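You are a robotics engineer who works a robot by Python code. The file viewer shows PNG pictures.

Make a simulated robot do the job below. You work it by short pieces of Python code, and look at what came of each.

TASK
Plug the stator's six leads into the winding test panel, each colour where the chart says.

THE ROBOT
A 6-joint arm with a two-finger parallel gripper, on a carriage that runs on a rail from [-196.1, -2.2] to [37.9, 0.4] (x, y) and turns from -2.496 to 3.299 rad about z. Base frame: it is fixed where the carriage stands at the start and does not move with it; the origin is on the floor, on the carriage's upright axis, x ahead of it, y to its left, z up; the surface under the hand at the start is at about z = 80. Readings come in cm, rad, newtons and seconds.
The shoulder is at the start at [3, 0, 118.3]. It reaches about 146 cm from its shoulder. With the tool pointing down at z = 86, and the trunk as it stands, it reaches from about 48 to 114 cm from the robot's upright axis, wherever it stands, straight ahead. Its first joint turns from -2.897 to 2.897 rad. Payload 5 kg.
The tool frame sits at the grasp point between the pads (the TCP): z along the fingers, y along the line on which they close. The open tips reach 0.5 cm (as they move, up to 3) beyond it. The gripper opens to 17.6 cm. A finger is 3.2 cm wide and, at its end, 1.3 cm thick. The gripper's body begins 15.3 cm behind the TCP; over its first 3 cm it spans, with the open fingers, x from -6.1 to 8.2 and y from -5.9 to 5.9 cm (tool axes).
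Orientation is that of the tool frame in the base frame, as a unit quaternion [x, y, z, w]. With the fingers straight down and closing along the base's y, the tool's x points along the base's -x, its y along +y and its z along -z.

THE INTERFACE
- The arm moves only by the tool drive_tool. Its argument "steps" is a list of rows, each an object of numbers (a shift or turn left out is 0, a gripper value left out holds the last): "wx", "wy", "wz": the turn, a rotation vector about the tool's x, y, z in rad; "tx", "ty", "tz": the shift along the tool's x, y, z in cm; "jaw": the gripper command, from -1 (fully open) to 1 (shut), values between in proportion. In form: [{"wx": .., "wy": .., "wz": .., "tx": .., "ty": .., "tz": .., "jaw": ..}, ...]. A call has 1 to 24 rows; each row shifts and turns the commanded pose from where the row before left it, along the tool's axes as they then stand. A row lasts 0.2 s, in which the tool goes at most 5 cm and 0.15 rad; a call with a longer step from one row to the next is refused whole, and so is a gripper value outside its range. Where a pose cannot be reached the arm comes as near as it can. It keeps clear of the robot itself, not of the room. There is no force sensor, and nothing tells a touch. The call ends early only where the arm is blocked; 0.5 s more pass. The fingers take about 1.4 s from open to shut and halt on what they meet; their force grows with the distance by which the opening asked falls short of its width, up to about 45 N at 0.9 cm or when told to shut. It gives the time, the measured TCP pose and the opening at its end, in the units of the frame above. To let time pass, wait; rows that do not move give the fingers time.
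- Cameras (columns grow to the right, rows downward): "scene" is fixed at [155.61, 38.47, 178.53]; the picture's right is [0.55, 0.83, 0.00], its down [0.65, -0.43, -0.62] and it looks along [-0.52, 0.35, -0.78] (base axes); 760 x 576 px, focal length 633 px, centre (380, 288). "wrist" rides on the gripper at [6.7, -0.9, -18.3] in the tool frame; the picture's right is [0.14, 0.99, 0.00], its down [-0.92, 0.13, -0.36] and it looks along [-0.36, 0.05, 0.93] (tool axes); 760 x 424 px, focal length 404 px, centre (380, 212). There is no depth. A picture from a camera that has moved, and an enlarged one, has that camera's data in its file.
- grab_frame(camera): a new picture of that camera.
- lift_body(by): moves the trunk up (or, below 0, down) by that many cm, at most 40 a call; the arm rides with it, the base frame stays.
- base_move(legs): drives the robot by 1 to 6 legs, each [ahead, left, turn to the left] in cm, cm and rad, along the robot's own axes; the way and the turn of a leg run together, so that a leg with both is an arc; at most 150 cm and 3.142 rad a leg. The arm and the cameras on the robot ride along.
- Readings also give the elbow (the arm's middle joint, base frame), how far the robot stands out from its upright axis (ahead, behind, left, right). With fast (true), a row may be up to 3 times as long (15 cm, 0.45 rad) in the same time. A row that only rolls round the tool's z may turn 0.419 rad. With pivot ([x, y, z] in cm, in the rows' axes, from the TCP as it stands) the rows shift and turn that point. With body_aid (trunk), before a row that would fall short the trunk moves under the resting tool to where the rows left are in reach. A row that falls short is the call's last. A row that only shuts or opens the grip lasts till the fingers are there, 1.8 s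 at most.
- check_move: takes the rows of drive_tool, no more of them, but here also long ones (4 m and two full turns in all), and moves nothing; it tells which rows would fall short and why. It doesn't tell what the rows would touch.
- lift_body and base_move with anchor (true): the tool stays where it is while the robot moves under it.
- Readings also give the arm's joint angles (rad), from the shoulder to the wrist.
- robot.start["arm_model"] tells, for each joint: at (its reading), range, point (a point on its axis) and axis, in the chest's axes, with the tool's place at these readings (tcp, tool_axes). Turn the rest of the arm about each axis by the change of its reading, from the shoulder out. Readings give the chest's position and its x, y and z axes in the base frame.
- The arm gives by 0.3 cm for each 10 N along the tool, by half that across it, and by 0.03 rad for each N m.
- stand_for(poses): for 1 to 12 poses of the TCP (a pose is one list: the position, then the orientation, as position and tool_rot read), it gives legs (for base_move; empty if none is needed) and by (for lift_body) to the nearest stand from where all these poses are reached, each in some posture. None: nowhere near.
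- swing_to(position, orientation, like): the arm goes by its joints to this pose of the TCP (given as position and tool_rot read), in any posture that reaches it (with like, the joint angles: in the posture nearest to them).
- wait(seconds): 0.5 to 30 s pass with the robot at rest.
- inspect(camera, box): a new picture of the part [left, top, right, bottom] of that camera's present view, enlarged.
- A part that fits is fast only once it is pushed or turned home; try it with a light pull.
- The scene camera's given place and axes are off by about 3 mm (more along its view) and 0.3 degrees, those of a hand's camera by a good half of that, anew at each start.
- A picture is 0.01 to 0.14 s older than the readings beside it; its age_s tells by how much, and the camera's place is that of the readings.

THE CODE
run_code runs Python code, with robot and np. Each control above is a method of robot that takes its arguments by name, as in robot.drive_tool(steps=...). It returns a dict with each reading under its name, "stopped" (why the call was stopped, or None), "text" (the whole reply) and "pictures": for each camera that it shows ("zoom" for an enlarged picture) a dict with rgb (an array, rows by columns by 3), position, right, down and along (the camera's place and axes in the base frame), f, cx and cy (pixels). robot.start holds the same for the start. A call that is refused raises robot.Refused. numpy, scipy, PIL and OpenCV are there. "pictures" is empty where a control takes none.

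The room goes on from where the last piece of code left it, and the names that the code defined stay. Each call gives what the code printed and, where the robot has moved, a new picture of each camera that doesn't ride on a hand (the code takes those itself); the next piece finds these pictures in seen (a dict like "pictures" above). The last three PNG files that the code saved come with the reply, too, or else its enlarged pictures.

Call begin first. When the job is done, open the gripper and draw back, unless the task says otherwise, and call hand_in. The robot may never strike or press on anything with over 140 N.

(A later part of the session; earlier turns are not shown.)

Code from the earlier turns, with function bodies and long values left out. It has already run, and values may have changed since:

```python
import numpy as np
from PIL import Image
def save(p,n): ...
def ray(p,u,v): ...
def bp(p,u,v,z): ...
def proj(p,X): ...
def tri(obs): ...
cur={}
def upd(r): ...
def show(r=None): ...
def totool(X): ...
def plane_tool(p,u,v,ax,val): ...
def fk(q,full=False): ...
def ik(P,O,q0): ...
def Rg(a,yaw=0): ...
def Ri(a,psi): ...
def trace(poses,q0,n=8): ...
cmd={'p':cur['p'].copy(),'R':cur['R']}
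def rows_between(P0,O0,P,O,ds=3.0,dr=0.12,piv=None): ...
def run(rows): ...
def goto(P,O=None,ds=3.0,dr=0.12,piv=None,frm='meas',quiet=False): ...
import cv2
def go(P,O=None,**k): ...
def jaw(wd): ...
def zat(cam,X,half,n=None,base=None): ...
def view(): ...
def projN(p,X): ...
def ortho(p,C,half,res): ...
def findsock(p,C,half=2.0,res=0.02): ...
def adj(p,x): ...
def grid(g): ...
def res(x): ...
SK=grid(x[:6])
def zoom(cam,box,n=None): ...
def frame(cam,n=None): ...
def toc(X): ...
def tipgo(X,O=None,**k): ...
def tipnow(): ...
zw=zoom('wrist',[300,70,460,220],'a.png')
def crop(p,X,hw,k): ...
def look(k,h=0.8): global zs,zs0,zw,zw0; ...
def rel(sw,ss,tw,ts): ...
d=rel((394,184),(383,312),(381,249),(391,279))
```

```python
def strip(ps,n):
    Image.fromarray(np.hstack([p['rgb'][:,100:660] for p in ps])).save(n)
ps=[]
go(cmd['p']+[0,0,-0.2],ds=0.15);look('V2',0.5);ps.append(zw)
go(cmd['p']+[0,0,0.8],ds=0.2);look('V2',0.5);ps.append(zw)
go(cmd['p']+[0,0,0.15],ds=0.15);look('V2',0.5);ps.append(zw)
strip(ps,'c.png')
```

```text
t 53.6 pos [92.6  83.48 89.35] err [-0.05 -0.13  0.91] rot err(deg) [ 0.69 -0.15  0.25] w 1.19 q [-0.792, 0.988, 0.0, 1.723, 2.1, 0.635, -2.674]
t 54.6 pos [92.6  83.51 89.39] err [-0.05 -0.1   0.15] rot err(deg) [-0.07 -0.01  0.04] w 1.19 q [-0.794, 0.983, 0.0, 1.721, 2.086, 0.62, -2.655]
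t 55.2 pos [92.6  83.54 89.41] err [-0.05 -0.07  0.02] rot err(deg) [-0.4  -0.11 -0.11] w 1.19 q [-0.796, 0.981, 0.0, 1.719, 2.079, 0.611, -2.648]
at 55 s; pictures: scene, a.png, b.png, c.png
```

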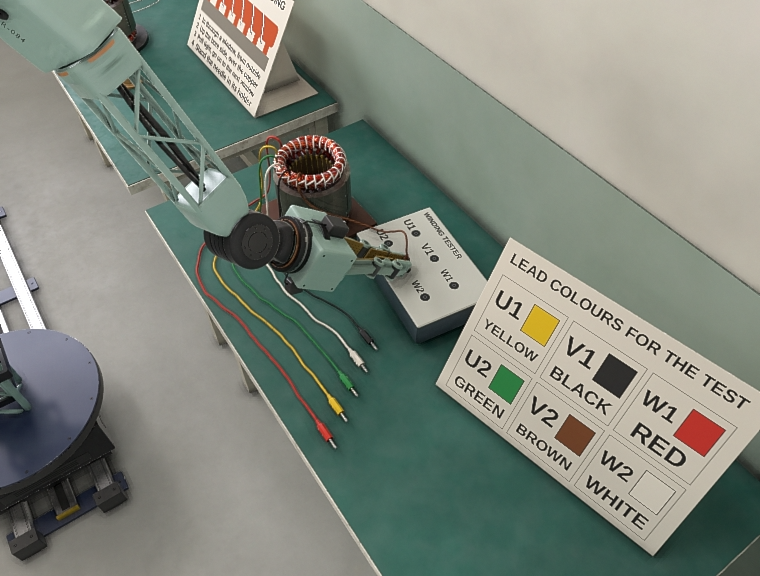

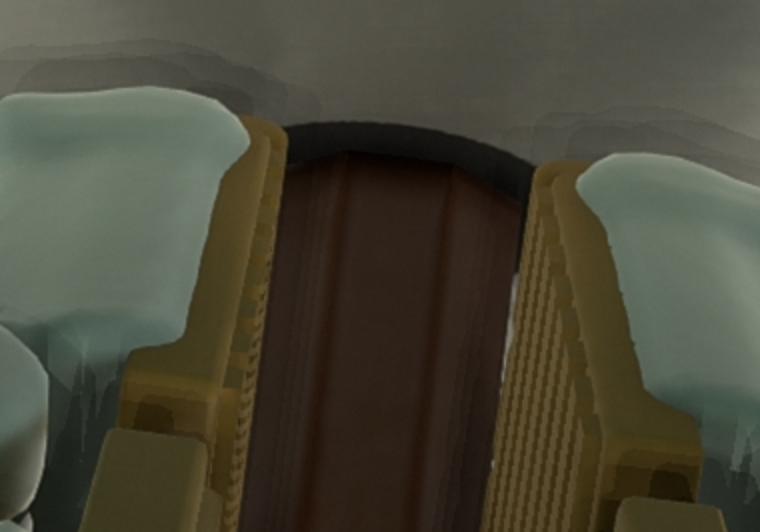

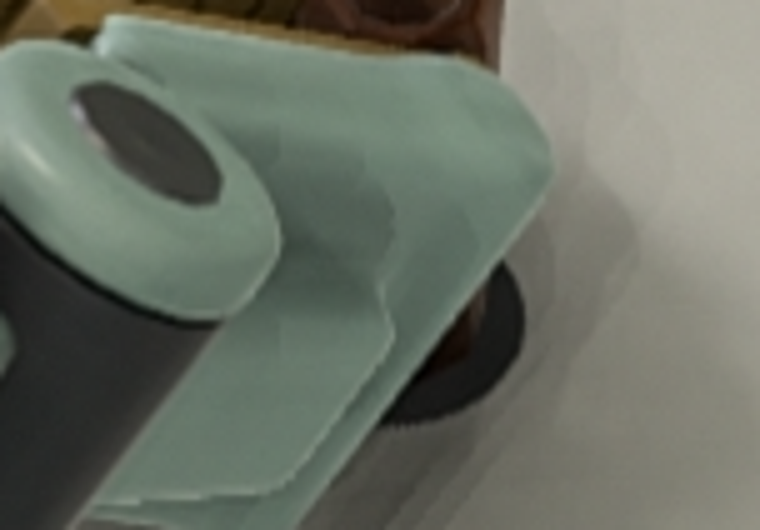

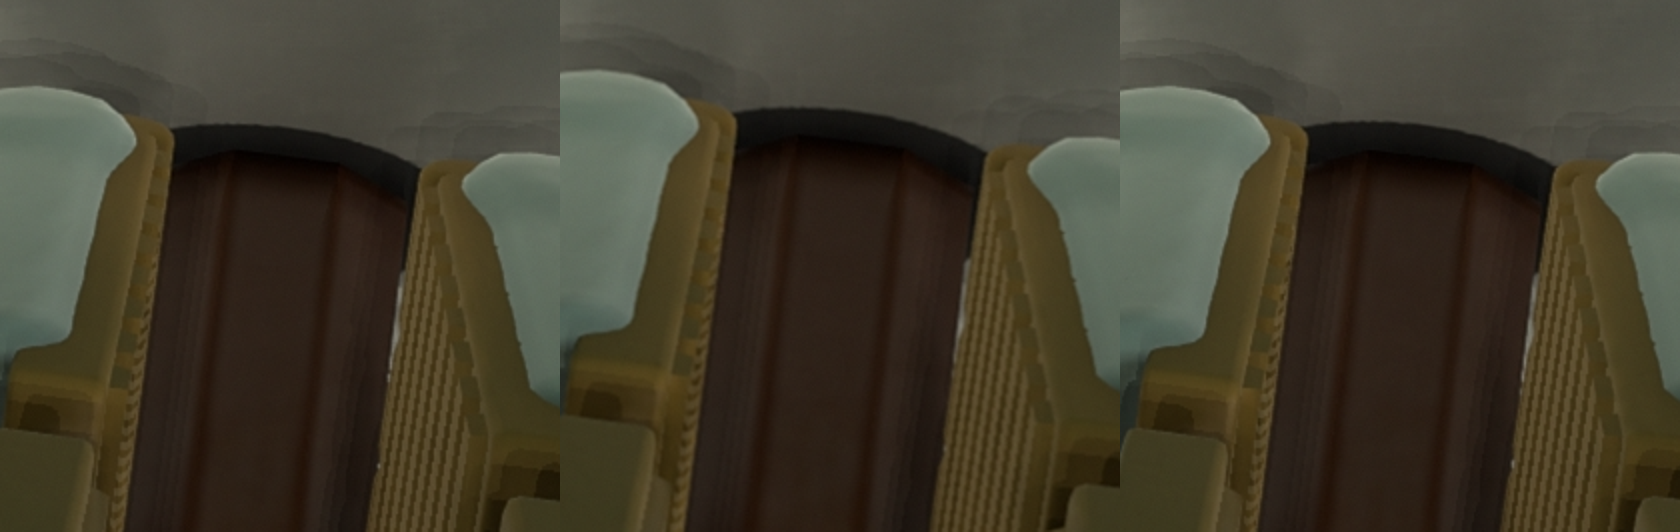

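```python
go(cmd['p']+[0,0,-0.25],ds=0.15)
jaw(2.6)
go(cmd['p']+cmd['R'].apply([0,0,-3]),ds=0.8)
zw=zat('wrist',SK['V2']+[0,0,2],90,'a.png')
go(cmd['p']+cmd['R'].apply([0,0,-9]),ds=2)
zs=zoom('scene',[230,120,490,380],'b.png')
```

```text
t 55.8 pos [92.59 83.53 89.41] err [-0.06 -0.08  0.27] rot err(deg) [-0.33 -0.11  0.07] w 1.19 q [-0.796, 0.983, 0.0, 1.719, 2.084, 0.611, -2.653]
width 2.67 None
t 57.8 pos [92.28 81.09 91.12] err [-0.16 -0.16  0.13] rot err(deg) [-0.22 -0.15  0.32] w 2.67 q [-0.775, 0.946, 0.0, 1.77, 2.072, 0.632, -2.667]
t 59.4 pos [91.8  74.16 96.63] err [-0.02 -0.03  0.1 ] rot err(deg) [-0.22 -0.15  0.32] w 2.67 q [-0.71, 0.834, 0.0, 1.902, 2.019, 0.663, -2.676]
at 59 s; pictures: scene, a.png, b.png
```

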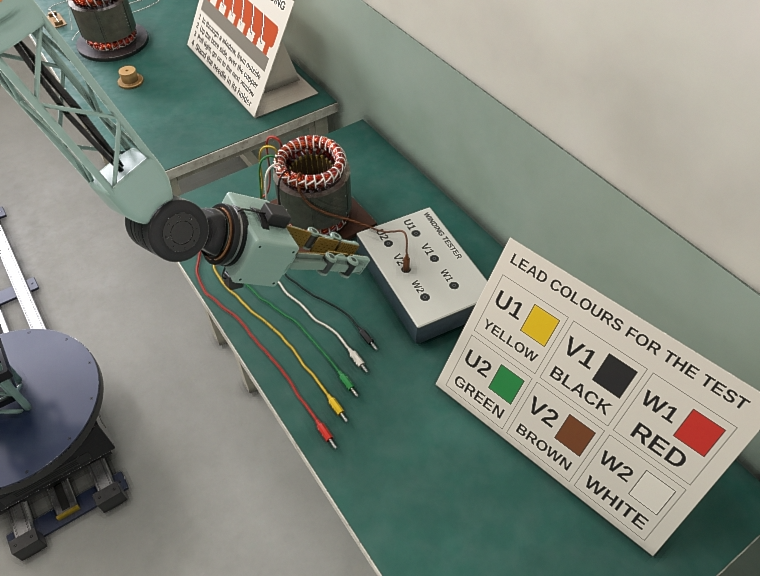

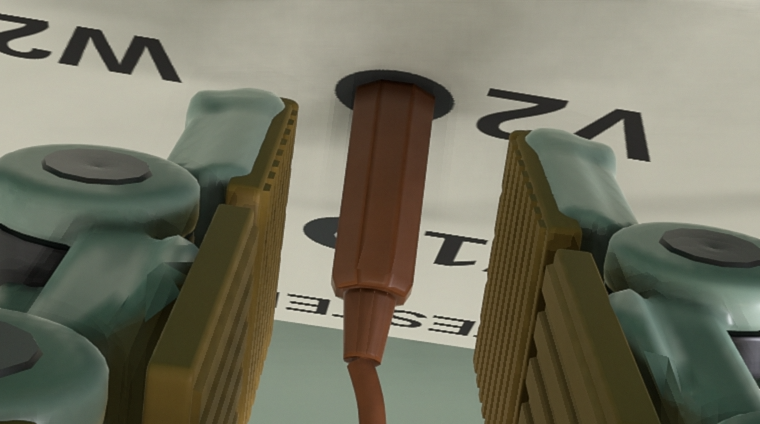

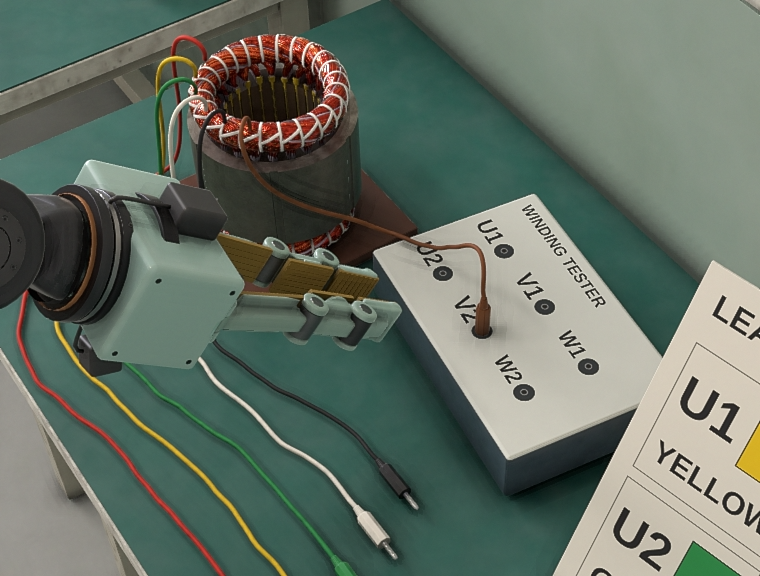

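```python
go([92,72,104],ds=3)
go([95,74,108],Ri(60,-60))
jaw(10)
go([96,80,106],Rg(0,-40))
w3=frame('wrist','a.png')
zs=zoom('scene',[230,120,490,380],'b.png')
```

```text
t 60.6 pos [ 91.89  72.06 103.99] err [-0.11  0.06 -0.01] rot err(deg) [-0.22 -0.15  0.32] w 2.67 q [-0.688, 0.724, 0.0, 1.925, 1.887, 0.639, -2.536]
t 62.4 pos [ 95.    74.05 107.92] err [ 0.    0.05 -0.08] rot err(deg) [-0.6   0.15  0.2 ] w 2.67 q [-0.712, 0.815, 0.0, 1.351, 0.625, 0.981, -1.747]
width 10.05 None
t 65.4 pos [ 95.96  79.98 106.16] err [-0.04 -0.02  0.16] rot err(deg) [-0.24  0.33  0.23] w 10.05 q [-0.913, 0.963, 0.0, 0.965, 0.0, 1.22, -1.543]
at 65 s; pictures: scene, a.png, b.png
```

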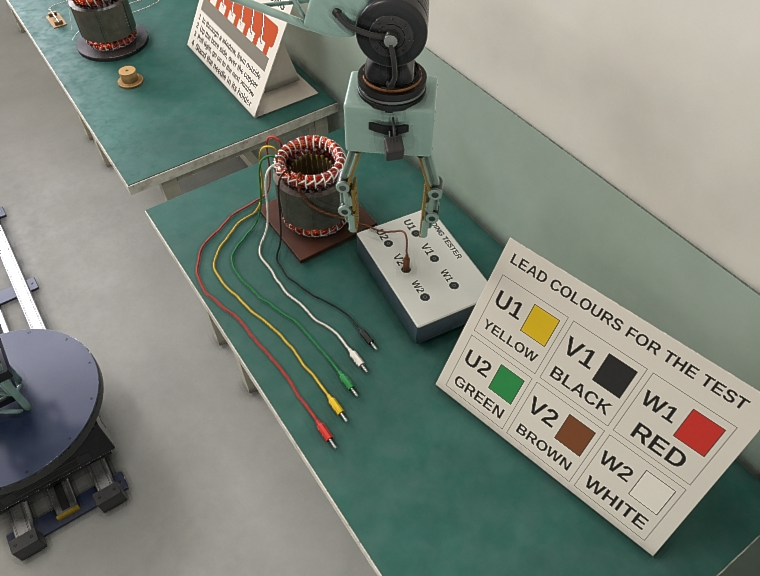

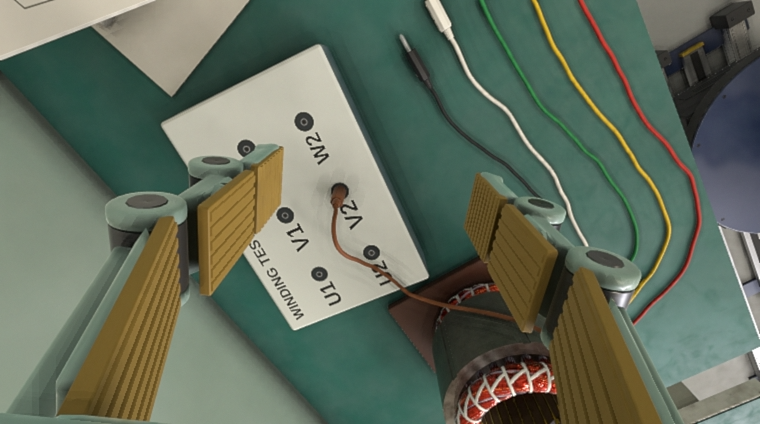

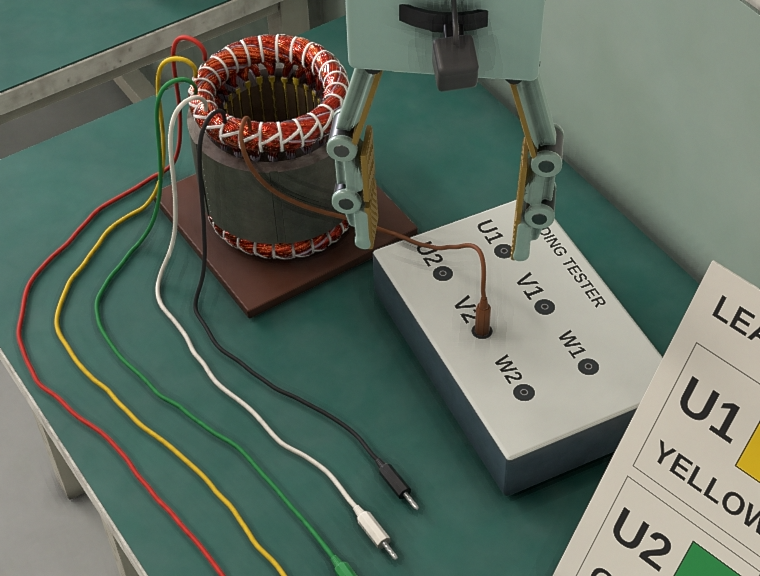

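```python
def curve3d(pA,ptsA,pB,polyB):
    polyB=np.array(polyB,float);dense=np.vstack([np.linspace(polyB[i],polyB[i+1],30) for i in range(len(polyB)-1)])
    for a in ptsA:
        best=min(((np.linalg.norm(np.r_[tuple(t[1])]),t[0]) for t in (tri([(pA,*a),(pB,*b)]) for b in dense)),key=lambda t:t[0])
        print(a,best[1],round(best[0],1))
curve3d(zs,[(484,297),(484,270),(478,249),(460,245),(440,247),(415,242),(385,231),(330,212),(290,197),(262,180)],w3,[(337,207),(334,225),(335,243),(345,256),(370,264),(390,280),(412,297),(450,307),(490,314),(515,318)])
```

```text
(484, 297) [92.6  86.49 90.11] 0.0
(484, 270) [92.56 86.39 93.48] 0.0
(478, 249) [94.99 83.86 99.57] 0.0
(460, 245) [88.19 87.03 92.3 ] 0.1
(440, 247) [85.35 86.89 89.68] 0.1
(415, 242) [81.15 87.01 86.63] 0.1
(385, 231) [77.5  86.09 85.48] 0.1
(330, 212) [75.66 81.46 89.  ] 0.2
(290, 197) [75.3  77.82 92.53] 0.0
(262, 180) [72.37 77.46 91.07] 20.0
at 65 s; pictures: none, as the robot has not moved
```

```python
go([86,74,104],Ri(65,-85))
w4=frame('wrist','a.png')
```

```text
t 67.5 pos [ 86.02  74.06 104.07] err [0.02 0.06 0.07] rot err(deg) [ 0.02 -0.3   0.08] w 10.05 q [-0.845, 0.691, 0.0, 1.698, 0.646, 0.534, -1.351]
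at 67 s; pictures: scene, a.png
```

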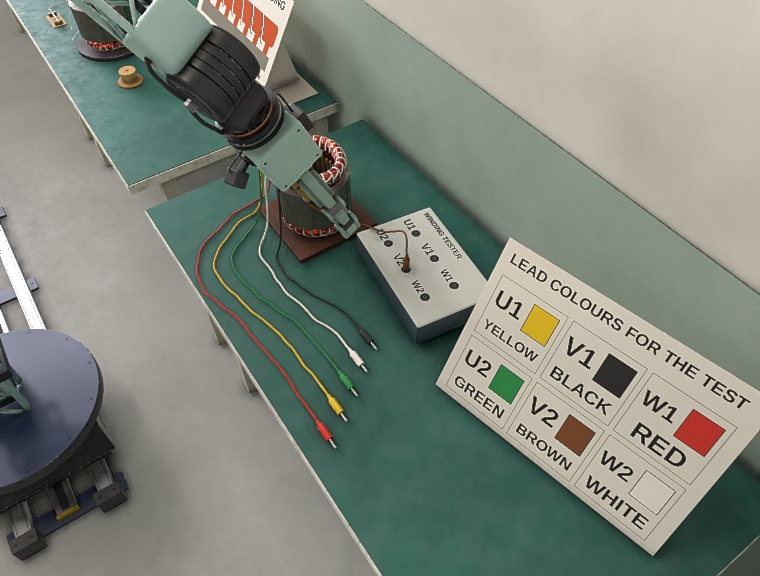

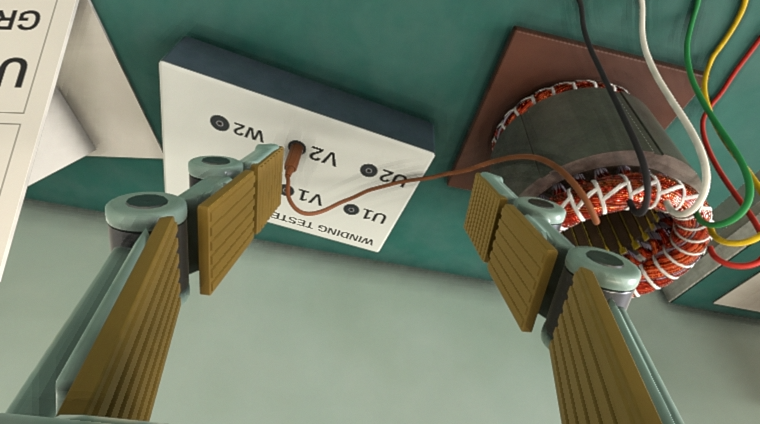

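```python
curve3d(zs,[(484,297),(484,270),(478,249),(460,245),(440,247),(415,242),(385,231),(330,212),(290,197),(262,180),(245,150),(246,120)],w4,[(289,178),(290,198),(298,210),(312,214),(335,205),(360,194),(385,184),(420,179),(460,172),(490,163),(520,157),(545,160),(570,180),(588,205),(597,222)])
```

```text
(484, 297) [92.61 86.54 90.25] 1.9
(484, 270) [ 57.55 112.93  46.21] 0.0
(478, 249) [90.28 87.39 93.43] 0.0
(460, 245) [90.44 85.4  95.19] 0.0
(440, 247) [84.96 87.17 89.19] 0.0
(415, 242) [90.92 80.68 98.68] 0.0
(385, 231) [ 90.57  78.14 101.06] 0.0
(330, 212) [74.74 81.97 87.94] 0.0
(290, 197) [ 89.59  70.84 107.85] 0.0
(262, 180) [ 89.02  69.08 110.  ] 0.0
(245, 150) [73.27 75.08 97.88] 0.0
(246, 120) [71.31 76.41 99.11] 0.2
at 67 s; pictures: none, as the robot has not moved
```

```python
def dens(poly):
    poly=np.array(poly,float);return np.vstack([np.linspace(poly[i],poly[i+1],30) for i in range(len(poly)-1)])
def curveN(pA,ptsA,others):
    for a in ptsA:
        o,d=ray(pA,*a);zs_=np.arange(80,102,0.1);X=o+d*((zs_-o[2])/d[2])[:,None];c=0
        for p,poly in others:
            u=np.stack(projN(p,X),-1);c=c+np.min(np.linalg.norm(u[:,None]-dens(poly)[None],axis=2),1)**2
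        i=c.argmin();print(a,X[i],round(c[i]**.5,1))
curveN(zs,[(484,297),(484,270),(478,249),(460,245),(440,247),(415,242),(385,231),(330,212),(290,197),(262,180)],[(w4,[(289,178),(290,198),(298,210),(312,214),(335,205),(360,194),(385,184),(420,179),(460,172),(490,163),(520,157),(545,160),(570,180),(588,205),(597,222)]),(w3,[(337,207),(334,225),(335,243),(345,256),(370,264),(390,280),(412,297),(450,307),(490,314),(515,318)])])
```

```text
(484, 297) [92.67 86.44 90.2 ] 2.7
(484, 270) [91.91 86.88 92.6 ] 0.7
(478, 249) [90.34 87.34 93.5 ] 0.4
(460, 245) [88.18 87.03 92.3 ] 0.7
(440, 247) [85.29 86.94 89.6 ] 0.9
(415, 242) [81.22 86.98 86.7 ] 1.2
(385, 231) [77.53 86.08 85.5 ] 1.9
(330, 212) [75.6  81.51 88.9 ] 0.8
(290, 197) [75.37 77.79 92.6 ] 0.4
(262, 180) [71.85 76.95 92.3 ] 30.1
at 67 s; pictures: none, as the robot has not moved
```

```python
SH={'green':[106.4,65.22],'yellow':[109.5,61.18],'red':[112.55,57.08],'white':[103.3,69.36],'black':[100.2,73.45]}
def grasp_pose(col,a,marg=0.4):
    O=Rg(a);c=O.apply([-1.6,0,2.93]);x=SH[col][0]-3.2*np.cos(np.radians(a))-marg
    return np.array([x,SH[col][1],80.1])-c,O
def hover(col,a):
    global zs,zw,GP
    GP,O=grasp_pose(col,a)
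    go(GP+[0,0,6],O);go(GP+[0,0,1.4],O,ds=1.2)
    zs=zat('scene',[SH[col][0]-1,SH[col][1],82],63,'a.png');zw=zoom('wrist',[317,120,443,190],'b.png')
go([96,68,102],Rg(0,-20))
jaw(2.4)
go([101,65,96],Rg(40))
hover('green',50)
```

```text
t 70.2 pos [ 96.03  67.92 102.06] err [ 0.03 -0.08  0.06] rot err(deg) [-0.25 -0.07  0.3 ] w 10.08 q [-0.833, 0.834, 0.0, 1.346, -0.003, 0.965, -1.972]
width 2.48 None
t 73.3 pos [101.01  64.88  96.22] err [ 0.01 -0.12  0.22] rot err(deg) [-0.23 -0.13  0.28] w 2.48 q [-0.956, 0.822, 0.0, 1.761, -1.407, 0.559, -0.953]
t 74.4 pos [102.72  65.28  89.26] err [-0.01  0.06  0.05] rot err(deg) [-0.09 -0.05  0.46] w 2.48 q [-0.983, 0.953, 0.0, 1.785, -1.799, 0.707, -0.524]
t 75.7 pos [102.62  65.07  84.73] err [-0.11 -0.15  0.12] rot err(deg) [-0.25 -0.16  0.26] w 2.48 q [-0.983, 1.016, 0.0, 1.77, -1.85, 0.719, -0.456]
at 76 s; pictures: scene, a.png, b.png
```

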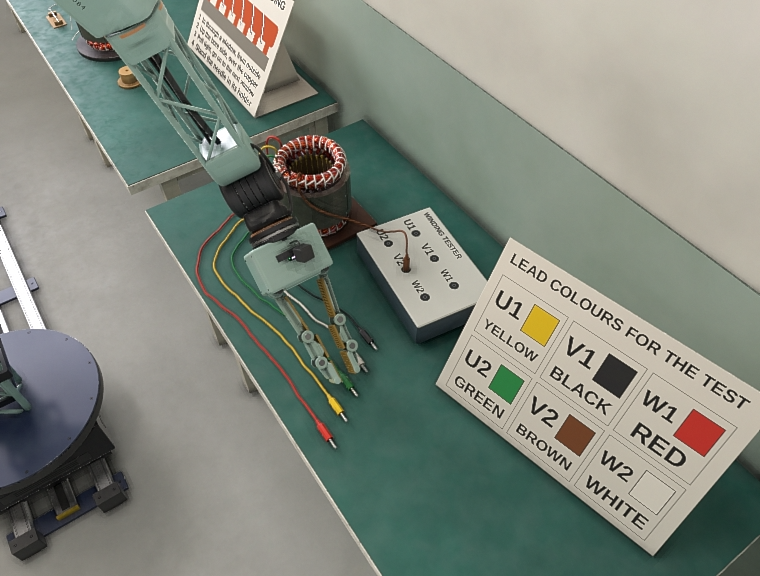

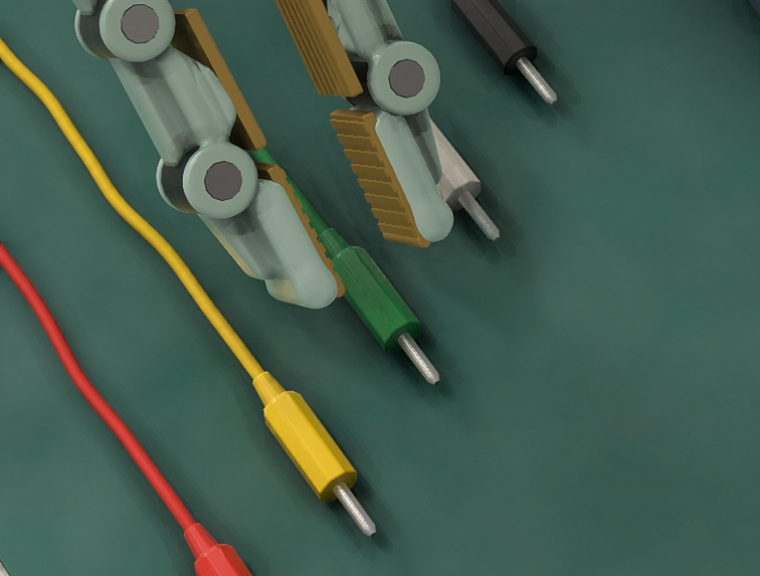

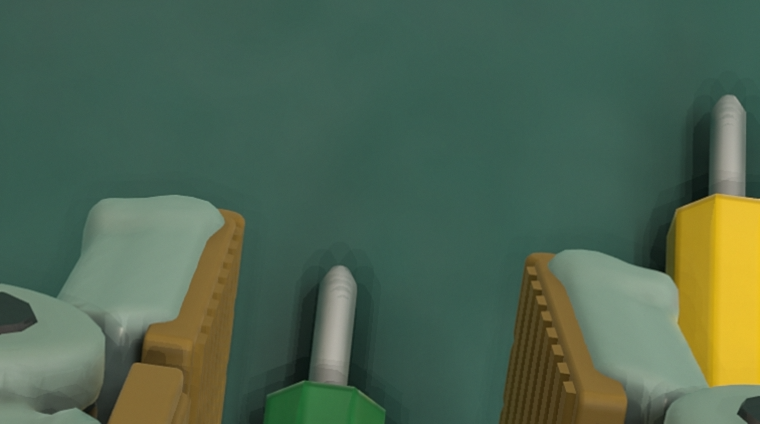

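```python
def meas_grasp(Lw,Ls,Rw,Rs,Tw,Ts):
    L,e1=tri([(zw,*Lw),(zs,*Ls)]);Rr,e2=tri([(zw,*Rw),(zs,*Rs)]);T,e3=tri([(zw,*Tw),(zs,*Ts)])
    M=(L+Rr)/2;r=M-3.2*cmd['R'].apply([1,0,0])-T;print(L,Rr,T,e1,e2,e3,'lower corner rel tip',r,'upper',M-T);return r,M-T
r,u=meas_grasp((243,215),(427,245),(529,257),(342,294),(340,268),(436,380))
```

```text
[106.13  66.37  84.39] [106.13  63.68  84.3 ] [108.23  65.31  80.84] [array([0.5, 0.2]), array([ 0.1, -0.1])] [array([14.7,  6.9]), array([ 4.9, -1.5])] [array([7.2, 3.3]), array([ 2.7, -1.1])] lower corner rel tip [-4.16 -0.28  1.06] upper [-2.1  -0.28  3.51]
at 76 s; pictures: none, as the robot has not moved
```

```python
def take(r,u,col):
    global zw,zs
    d=np.array([-2.25-u[0],-r[1]*0.9,-0.42-r[2]]);print('move',d)
    go(cmd['p']+d*[1,1,0.4],ds=0.5);go(cmd['p']+d*[0,0,0.6],ds=0.4)
    jaw(0)
    zs=zat('scene',[SH[col][0]-1,SH[col][1],82],63,'a.png');zw=zoom('wrist',[317,120,443,190],'b.png')
take(r,u,'green')
```

```text
move [-0.15  0.25 -1.48]
t 76.5 pos [102.61  65.46  84.19] err [ 0.03 -0.01  0.17] rot err(deg) [-0.15  0.2   0.31] w 2.48 q [-0.986, 1.025, 0.0, 1.765, -1.848, 0.721, -0.454]
t 77.5 pos [102.53  65.32  83.34] err [-0.05 -0.15  0.21] rot err(deg) [-0.15  0.2   0.31] w 2.48 q [-0.986, 1.037, 0.0, 1.761, -1.857, 0.723, -0.44]
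width 1.21 None
at 78 s; pictures: scene, a.png, b.png
```

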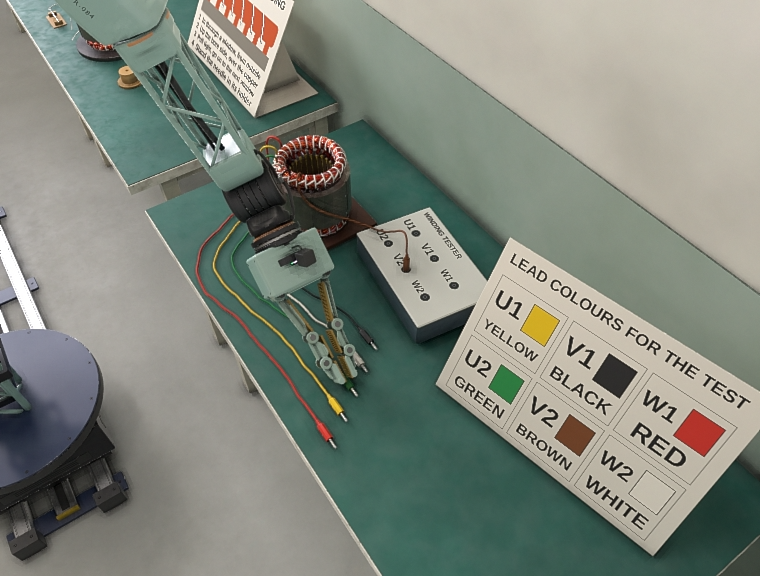

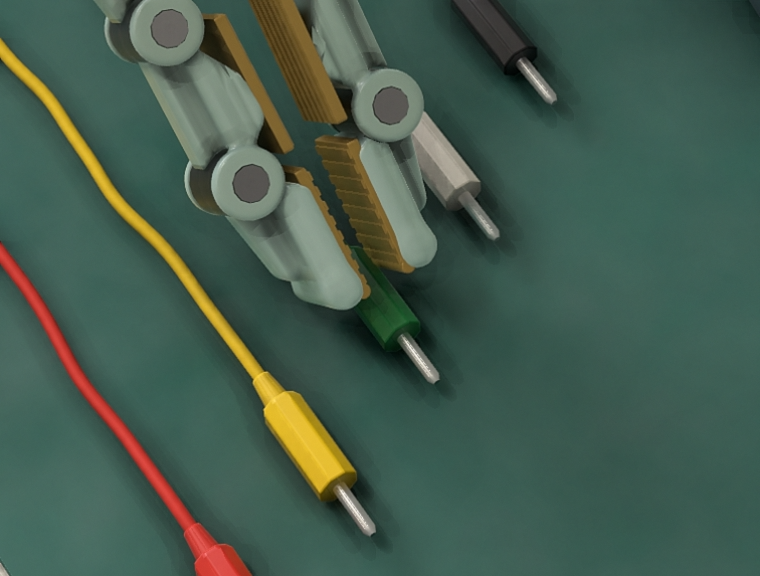

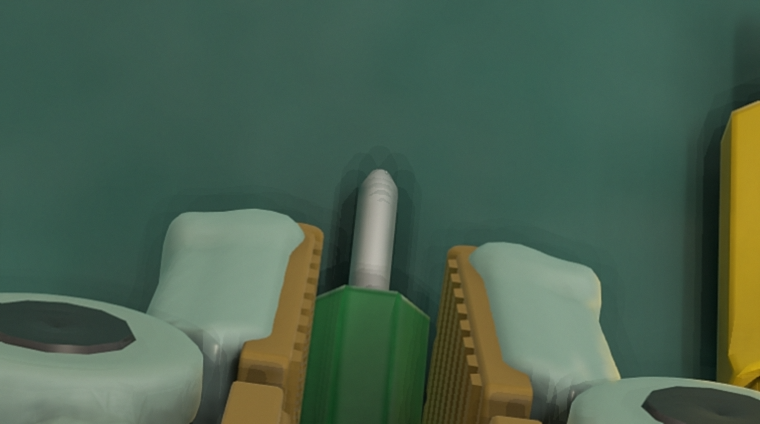

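```python
T,e=tri([(zw,380,172),(zs,436,380)]);TIP=toc(T);print(T,e,TIP)
go(cmd['p']+[-0.5,0,4],ds=1.2)
go(cmd['p']+[-3,0,7],ds=2)
tipgo([96,69,92],Rg(0),dr=0.1)
O=Ri(50,-85)
tipgo([89,75,90],O,dr=0.1)
tipgo([85.3,81,88],O,ds=1.5)
zw=frame('wrist','a.png')
zs=zoom('scene',[230,120,490,380],'b.png')
```

```text
[108.13  65.36  80.63] [array([7.3, 3.3]), array([ 2.6, -1. ])] [1.65 0.11 5.86]
t 79.5 pos [102.09  65.35  87.42] err [ 0.01 -0.12  0.29] rot err(deg) [-0.15  0.2   0.31] w 0.0 q [-0.991, 0.979, 0.0, 1.782, -1.813, 0.714, -0.494]
t 80.7 pos [99.07 65.29 94.5 ] err [-0.01 -0.18  0.37] rot err(deg) [-0.19  0.2   0.42] w 0.0 q [-1.023, 0.869, 0.0, 1.84, -1.724, 0.714, -0.574]
t 83.1 pos [94.4  69.05 98.  ] err [ 0.05 -0.06  0.14] rot err(deg) [-0.23  0.    0.11] w 0.0 q [-0.853, 0.864, 0.0, 1.377, -0.003, 0.904, -2.297]
t 86.9 pos [89.19 72.38 95.76] err [-0.14 -0.14  0.21] rot err(deg) [-0.02 -0.16 -0.06] w 0.0 q [-0.73, 0.805, 0.0, 1.826, 1.491, 0.545, -2.283]
t 88.3 pos [85.42 78.36 93.72] err [-0.21 -0.16  0.17] rot err(deg) [-0.1   0.01  0.18] w 0.0 q [-0.817, 0.843, 0.0, 1.789, 1.559, 0.503, -2.276]
at 88 s; pictures: scene, a.png, b.png
```

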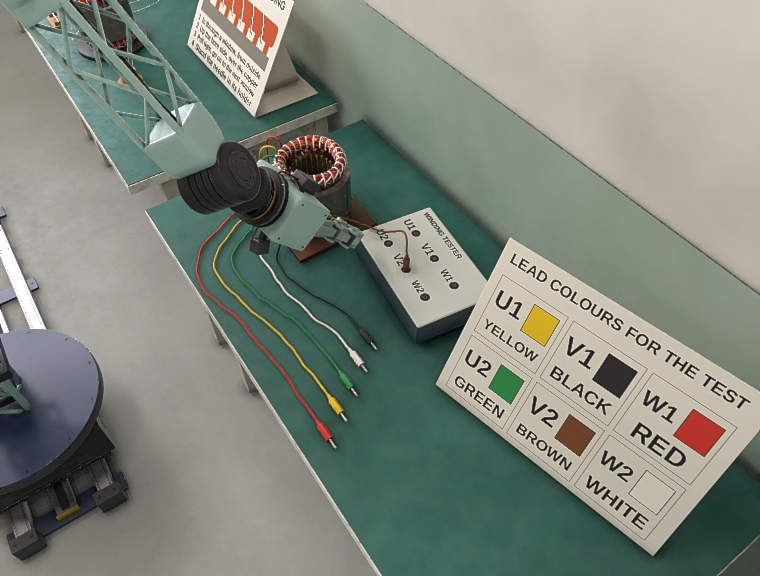

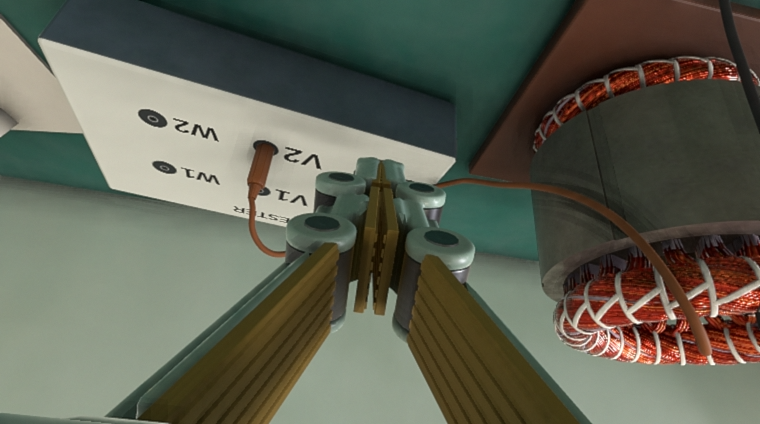

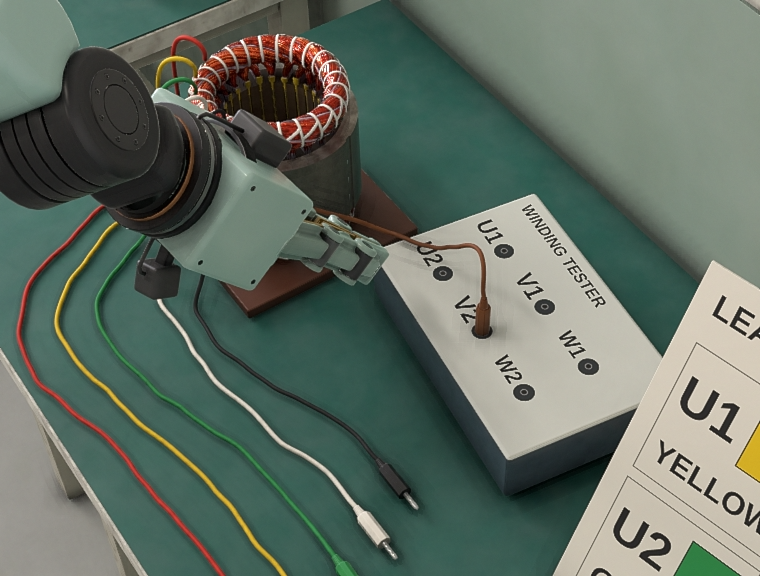

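```python
go([88,72,100],ds=3)
go([96,68,102],Rg(0,-20))
jaw(2.4)
go([101,65,96],Rg(40))
SH['green']=[106.3,65.42]
hover('green',50)
```

```text
t 89.5 pos [ 88.05  72.   100.17] err [0.05 0.   0.17] rot err(deg) [ 0.06 -0.14  0.12] w 0.0 q [-0.733, 0.738, 0.0, 1.848, 1.422, 0.55, -2.199]
t 92.1 pos [ 96.02  67.82 102.09] err [ 0.02 -0.18  0.09] rot err(deg) [-0.03  0.47  0.3 ] w 0.0 q [-0.827, 0.834, 0.0, 1.346, 0.005, 0.967, -1.981]
width 2.52 None
t 94.9 pos [100.97  64.89  96.21] err [-0.03 -0.11  0.21] rot err(deg) [ 0.   -0.13  0.  ] w 2.48 q [-0.956, 0.822, 0.0, 1.763, -1.408, 0.559, -0.946]
t 96.0 pos [102.63  65.18  89.49] err [ 0.   -0.24  0.28] rot err(deg) [-0.15 -0.05  0.06] w 2.48 q [-0.984, 0.953, 0.0, 1.782, -1.785, 0.707, -0.532]
t 97.1 pos [102.68  65.3   84.82] err [ 0.05 -0.12  0.21] rot err(deg) [-0.15 -0.05  0.06] w 2.48 q [-0.986, 1.016, 0.0, 1.766, -1.84, 0.721, -0.461]
at 97 s; pictures: scene, a.png, b.png
```

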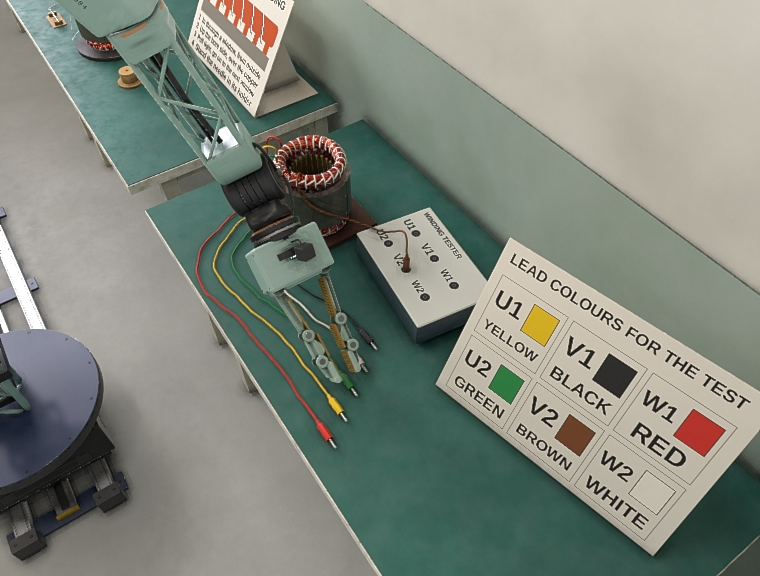

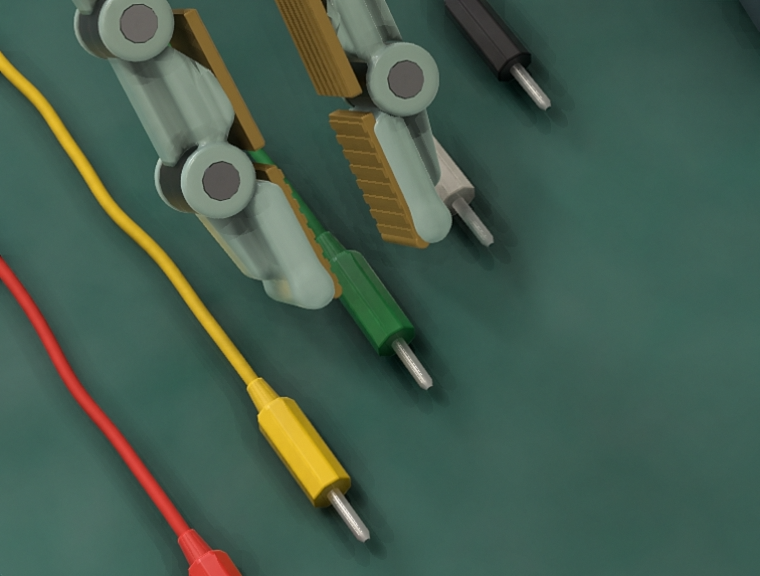

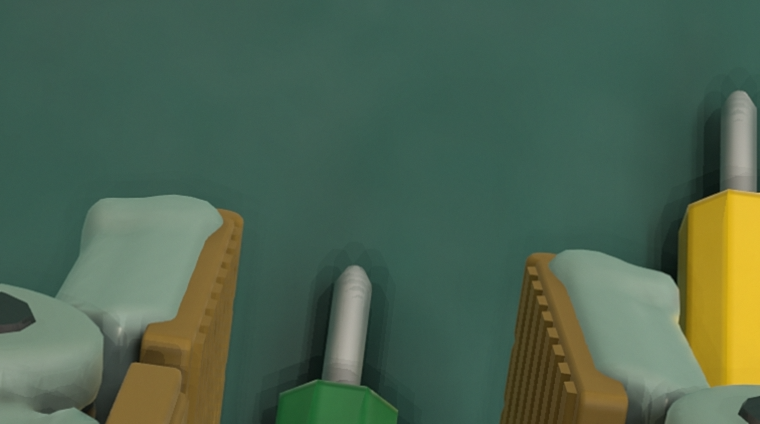

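```python
def track(ref,box,p):
    T=ref['rgb'][box[1]:box[3],box[0]:box[2]];m=cv2.matchTemplate(p['rgb'],T,cv2.TM_CCOEFF_NORMED)
    j,i=np.unravel_index(m.argmax(),m.shape)
    di=0.5*(m[j,i-1]-m[j,i+1])/(m[j,i-1]-2*m[j,i]+m[j,i+1]);dj=0.5*(m[j-1,i]-m[j+1,i])/(m[j-1,i]-2*m[j,i]+m[j+1,i])
    return np.array([i+di-box[0],j+dj-box[1]]),round(float(m.max()),2)
ref=zs
def sview(col): return zat('scene',[SH[col][0]-1,SH[col][1],82],63)
print('px per cm down',proj(ref,[104,65,82])-proj(ref,[104,65,83]))
go(cmd['p']+[0.05,0.1,-1.2],ds=0.4)
for i in range(7):
    p=sview('green');print(round(cmd['p'][2],2),track(ref,(192,152,250,210),p),track(ref,(378,52,432,106),p))
    if i<6: go(cmd['p']+[0,0,-0.15],ds=0.15)
save(p,'a.png')
```

```text
px per cm down [ 1.62 17.81]
t 98.2 pos [102.69  65.38  83.64] err [ 0.01 -0.14  0.23] rot err(deg) [-0.26  0.05  0.01] w 2.48 q [-0.984, 1.033, 0.0, 1.756, -1.847, 0.721, -0.452]
83.41 (array([ 9.6 , 21.43]), 0.96) (array([ 7.71, 21.66]), 0.97)
t 99.1 pos [102.61  65.36  83.4 ] err [-0.07 -0.16  0.14] rot err(deg) [-0.15  0.05  0.06] w 2.48 q [-0.984, 1.037, 0.0, 1.756, -1.852, 0.721, -0.447]
83.26 (array([ 9.54, 29.11]), 0.97) (array([ 7.32, 28.93]), 0.98)
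t 99.7 pos [102.8   65.52  83.36] err [0.12 0.   0.25] rot err(deg) [-0.21  0.05 -0.1 ] w 2.48 q [-0.984, 1.038, 0.0, 1.756, -1.852, 0.723, -0.445]
83.11 (array([ 9.72, 29.37]), 0.97) (array([ 7.11, 29.32]), 0.98)
t 100.4 pos [102.74  65.4   83.19] err [ 0.06 -0.12  0.23] rot err(deg) [-0.21  0.05 -0.1 ] w 2.48 q [-0.984, 1.04, 0.0, 1.756, -1.854, 0.723, -0.443]
82.96 (array([ 8.44, 30.54]), 0.95) (array([ 5.81, 30.62]), 0.97)
t 100.8 pos [102.81  65.36  83.02] err [ 0.13 -0.16  0.21] rot err(deg) [-0.15  0.05  0.06] w 2.48 q [-0.984, 1.042, 0.0, 1.756, -1.855, 0.723, -0.44]
82.81 (array([ 9.05, 32.95]), 0.98) (array([ 6.07, 33.02]), 0.98)
t 101.3 pos [102.8   65.36  83.01] err [ 0.12 -0.16  0.35] rot err(deg) [-0.05 -0.16  0.1 ] w 2.48 q [-0.986, 1.042, 0.0, 1.756, -1.859, 0.726, -0.436]
82.66 (array([ 8.84, 32.93]), 0.98) (array([ 5.86, 32.96]), 0.98)
t 101.9 pos [102.79  65.36  83.01] err [ 0.11 -0.16  0.5 ] rot err(deg) [ 0.   -0.31  0.  ] w 2.48 q [-0.986, 1.044, 0.0, 1.756, -1.859, 0.73, -0.433]
82.51 (array([ 8.72, 32.49]), 0.96) (array([ 5.76, 32.74]), 0.97)
at 102 s; pictures: scene, a.png
```

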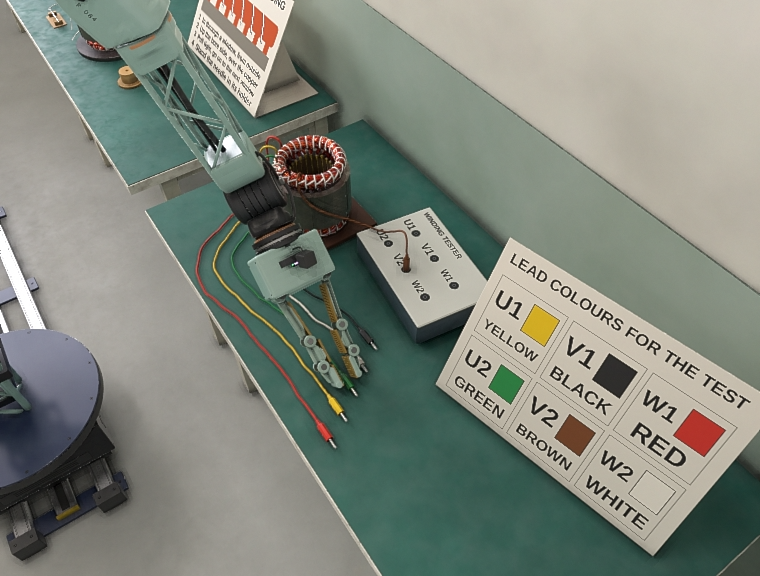

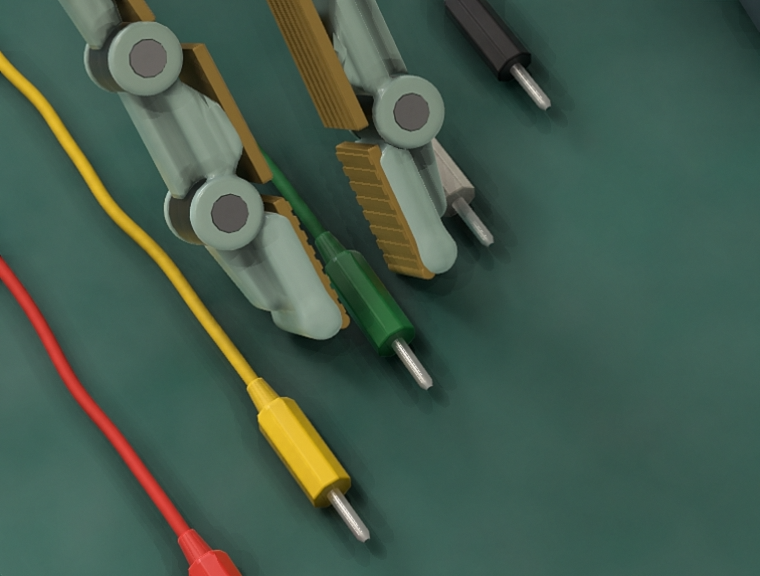

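```python
go(cmd['p']+[0,0,0.55],ds=0.3)
go(cmd['p']+[-0.2,0,0],ds=0.3)
go([cmd['p'][0],cmd['p'][1],82.78],ds=0.2)
jaw(0)
zs=sview('green');zw=zoom('wrist',[317,120,443,190],'a.png');save(zs,'b.png');c0=(cmd['p'].copy(),cmd['R'])
go(cmd['p']+[-0.2,0,2],ds=0.5)
zw2=zoom('wrist',[317,120,443,190],'c.png')
```

```text
t 102.8 pos [102.65  65.42  83.22] err [-0.03 -0.1   0.16] rot err(deg) [-0.15 -0.05  0.06] w 2.48 q [-0.988, 1.04, 0.0, 1.756, -1.852, 0.724, -0.443]
t 103.3 pos [102.45  65.38  83.22] err [-0.03 -0.14  0.16] rot err(deg) [-0.05 -0.05  0.1 ] w 2.48 q [-0.988, 1.038, 0.0, 1.759, -1.854, 0.724, -0.438]
t 103.8 pos [102.38  65.42  83.07] err [-0.1  -0.1   0.29] rot err(deg) [-0.05 -0.05  0.1 ] w 2.48 q [-0.988, 1.04, 0.0, 1.758, -1.855, 0.724, -0.436]
width 1.2 None
t 106.2 pos [102.28  65.46  84.94] err [ 0.   -0.06  0.16] rot err(deg) [-0.05 -0.16  0.1 ] w 1.2 q [-0.99, 1.014, 0.0, 1.77, -1.841, 0.721, -0.456]
at 106 s; pictures: scene, a.png, b.png, c.png
```

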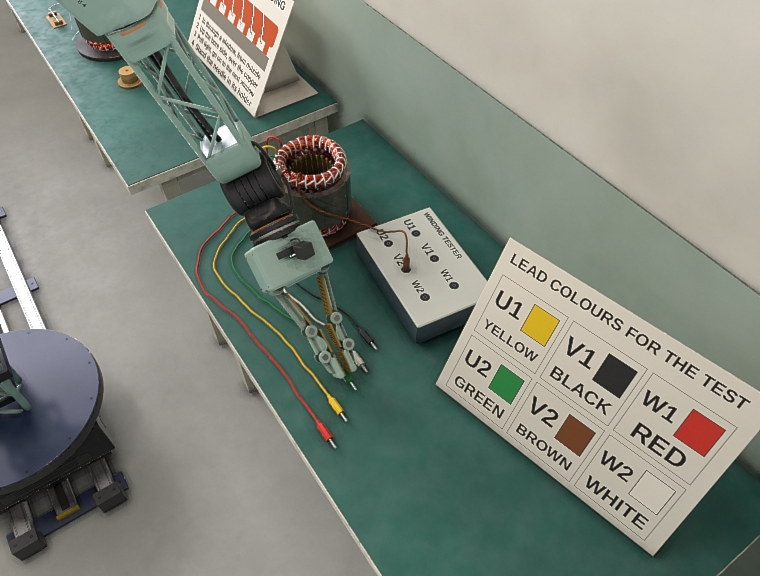

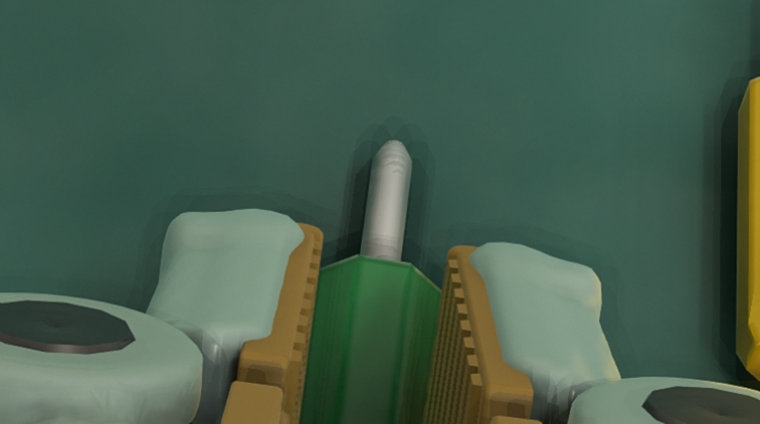

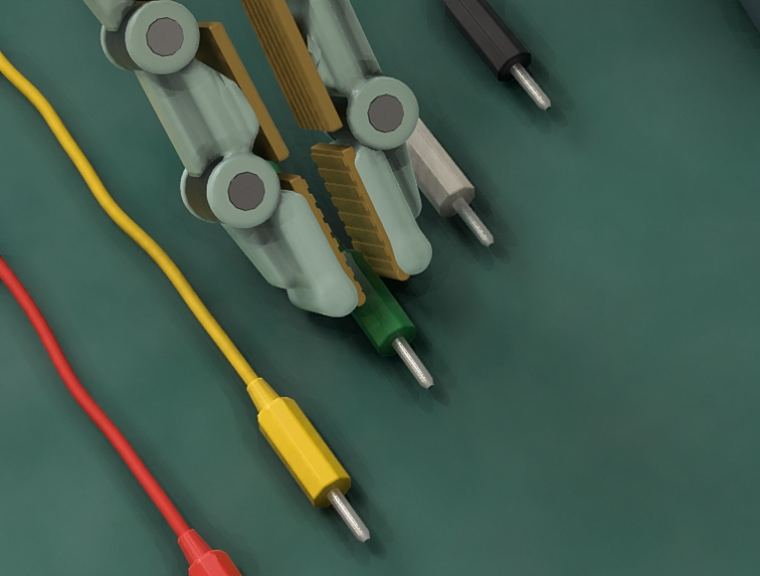

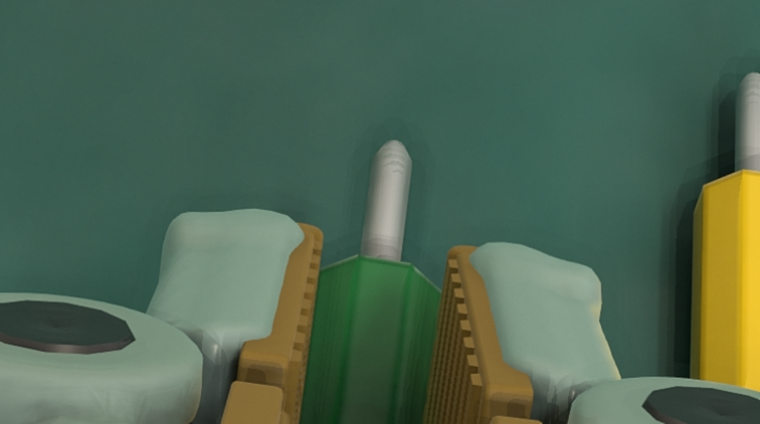

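```python
T,e=tri([(zw,394,143),(zs,429,385)]);TIP=c0[1].inv().apply(T-c0[0]);print(T,e,TIP)
def held(): assert 1.0<cur['w']<1.4,'lost'
go(cmd['p']+[-3,0,9],ds=1.5);held()
tipgo([96,69,92],Rg(0),dr=0.1);held()
O=Ri(50,-85)
tipgo([89,75,90],O,dr=0.1);held()
tipgo([85.3,81,88],O,ds=1.5);held()
zw=frame('wrist','a.png')
zs=zoom('scene',[230,120,490,380],'b.png')
zw2=zoom('wrist',[317,120,443,190],'c.png')
```

```text
[108.06  65.35  80.57] [array([5.4, 2.4]), array([ 1.9, -0.7])] [1.89 0.17 5.7 ]
t 108.1 pos [99.26 65.53 93.77] err [-0.02  0.01 -0.01] rot err(deg) [-0.15 -0.05  0.06] w 1.2 q [-1.023, 0.881, 0.0, 1.831, -1.724, 0.717, -0.569]
t 110.4 pos [94.05 69.19 97.88] err [-0.06  0.02  0.18] rot err(deg) [-0.11  0.    0.34] w 1.2 q [-0.855, 0.864, 0.0, 1.382, -0.002, 0.897, -2.3]
t 114.2 pos [89.28 72.7  95.72] err [-0.09 -0.11  0.14] rot err(deg) [ 0.01 -0.15  0.38] w 1.2 q [-0.73, 0.81, 0.0, 1.817, 1.478, 0.546, -2.276]
t 115.8 pos [85.7  78.7  93.68] err [ 0.03 -0.11  0.1 ] rot err(deg) [-0.26  0.06  0.03] w 1.2 q [-0.819, 0.846, 0.0, 1.78, 1.552, 0.503, -2.265]
at 116 s; pictures: scene, a.png, b.png, c.png
```

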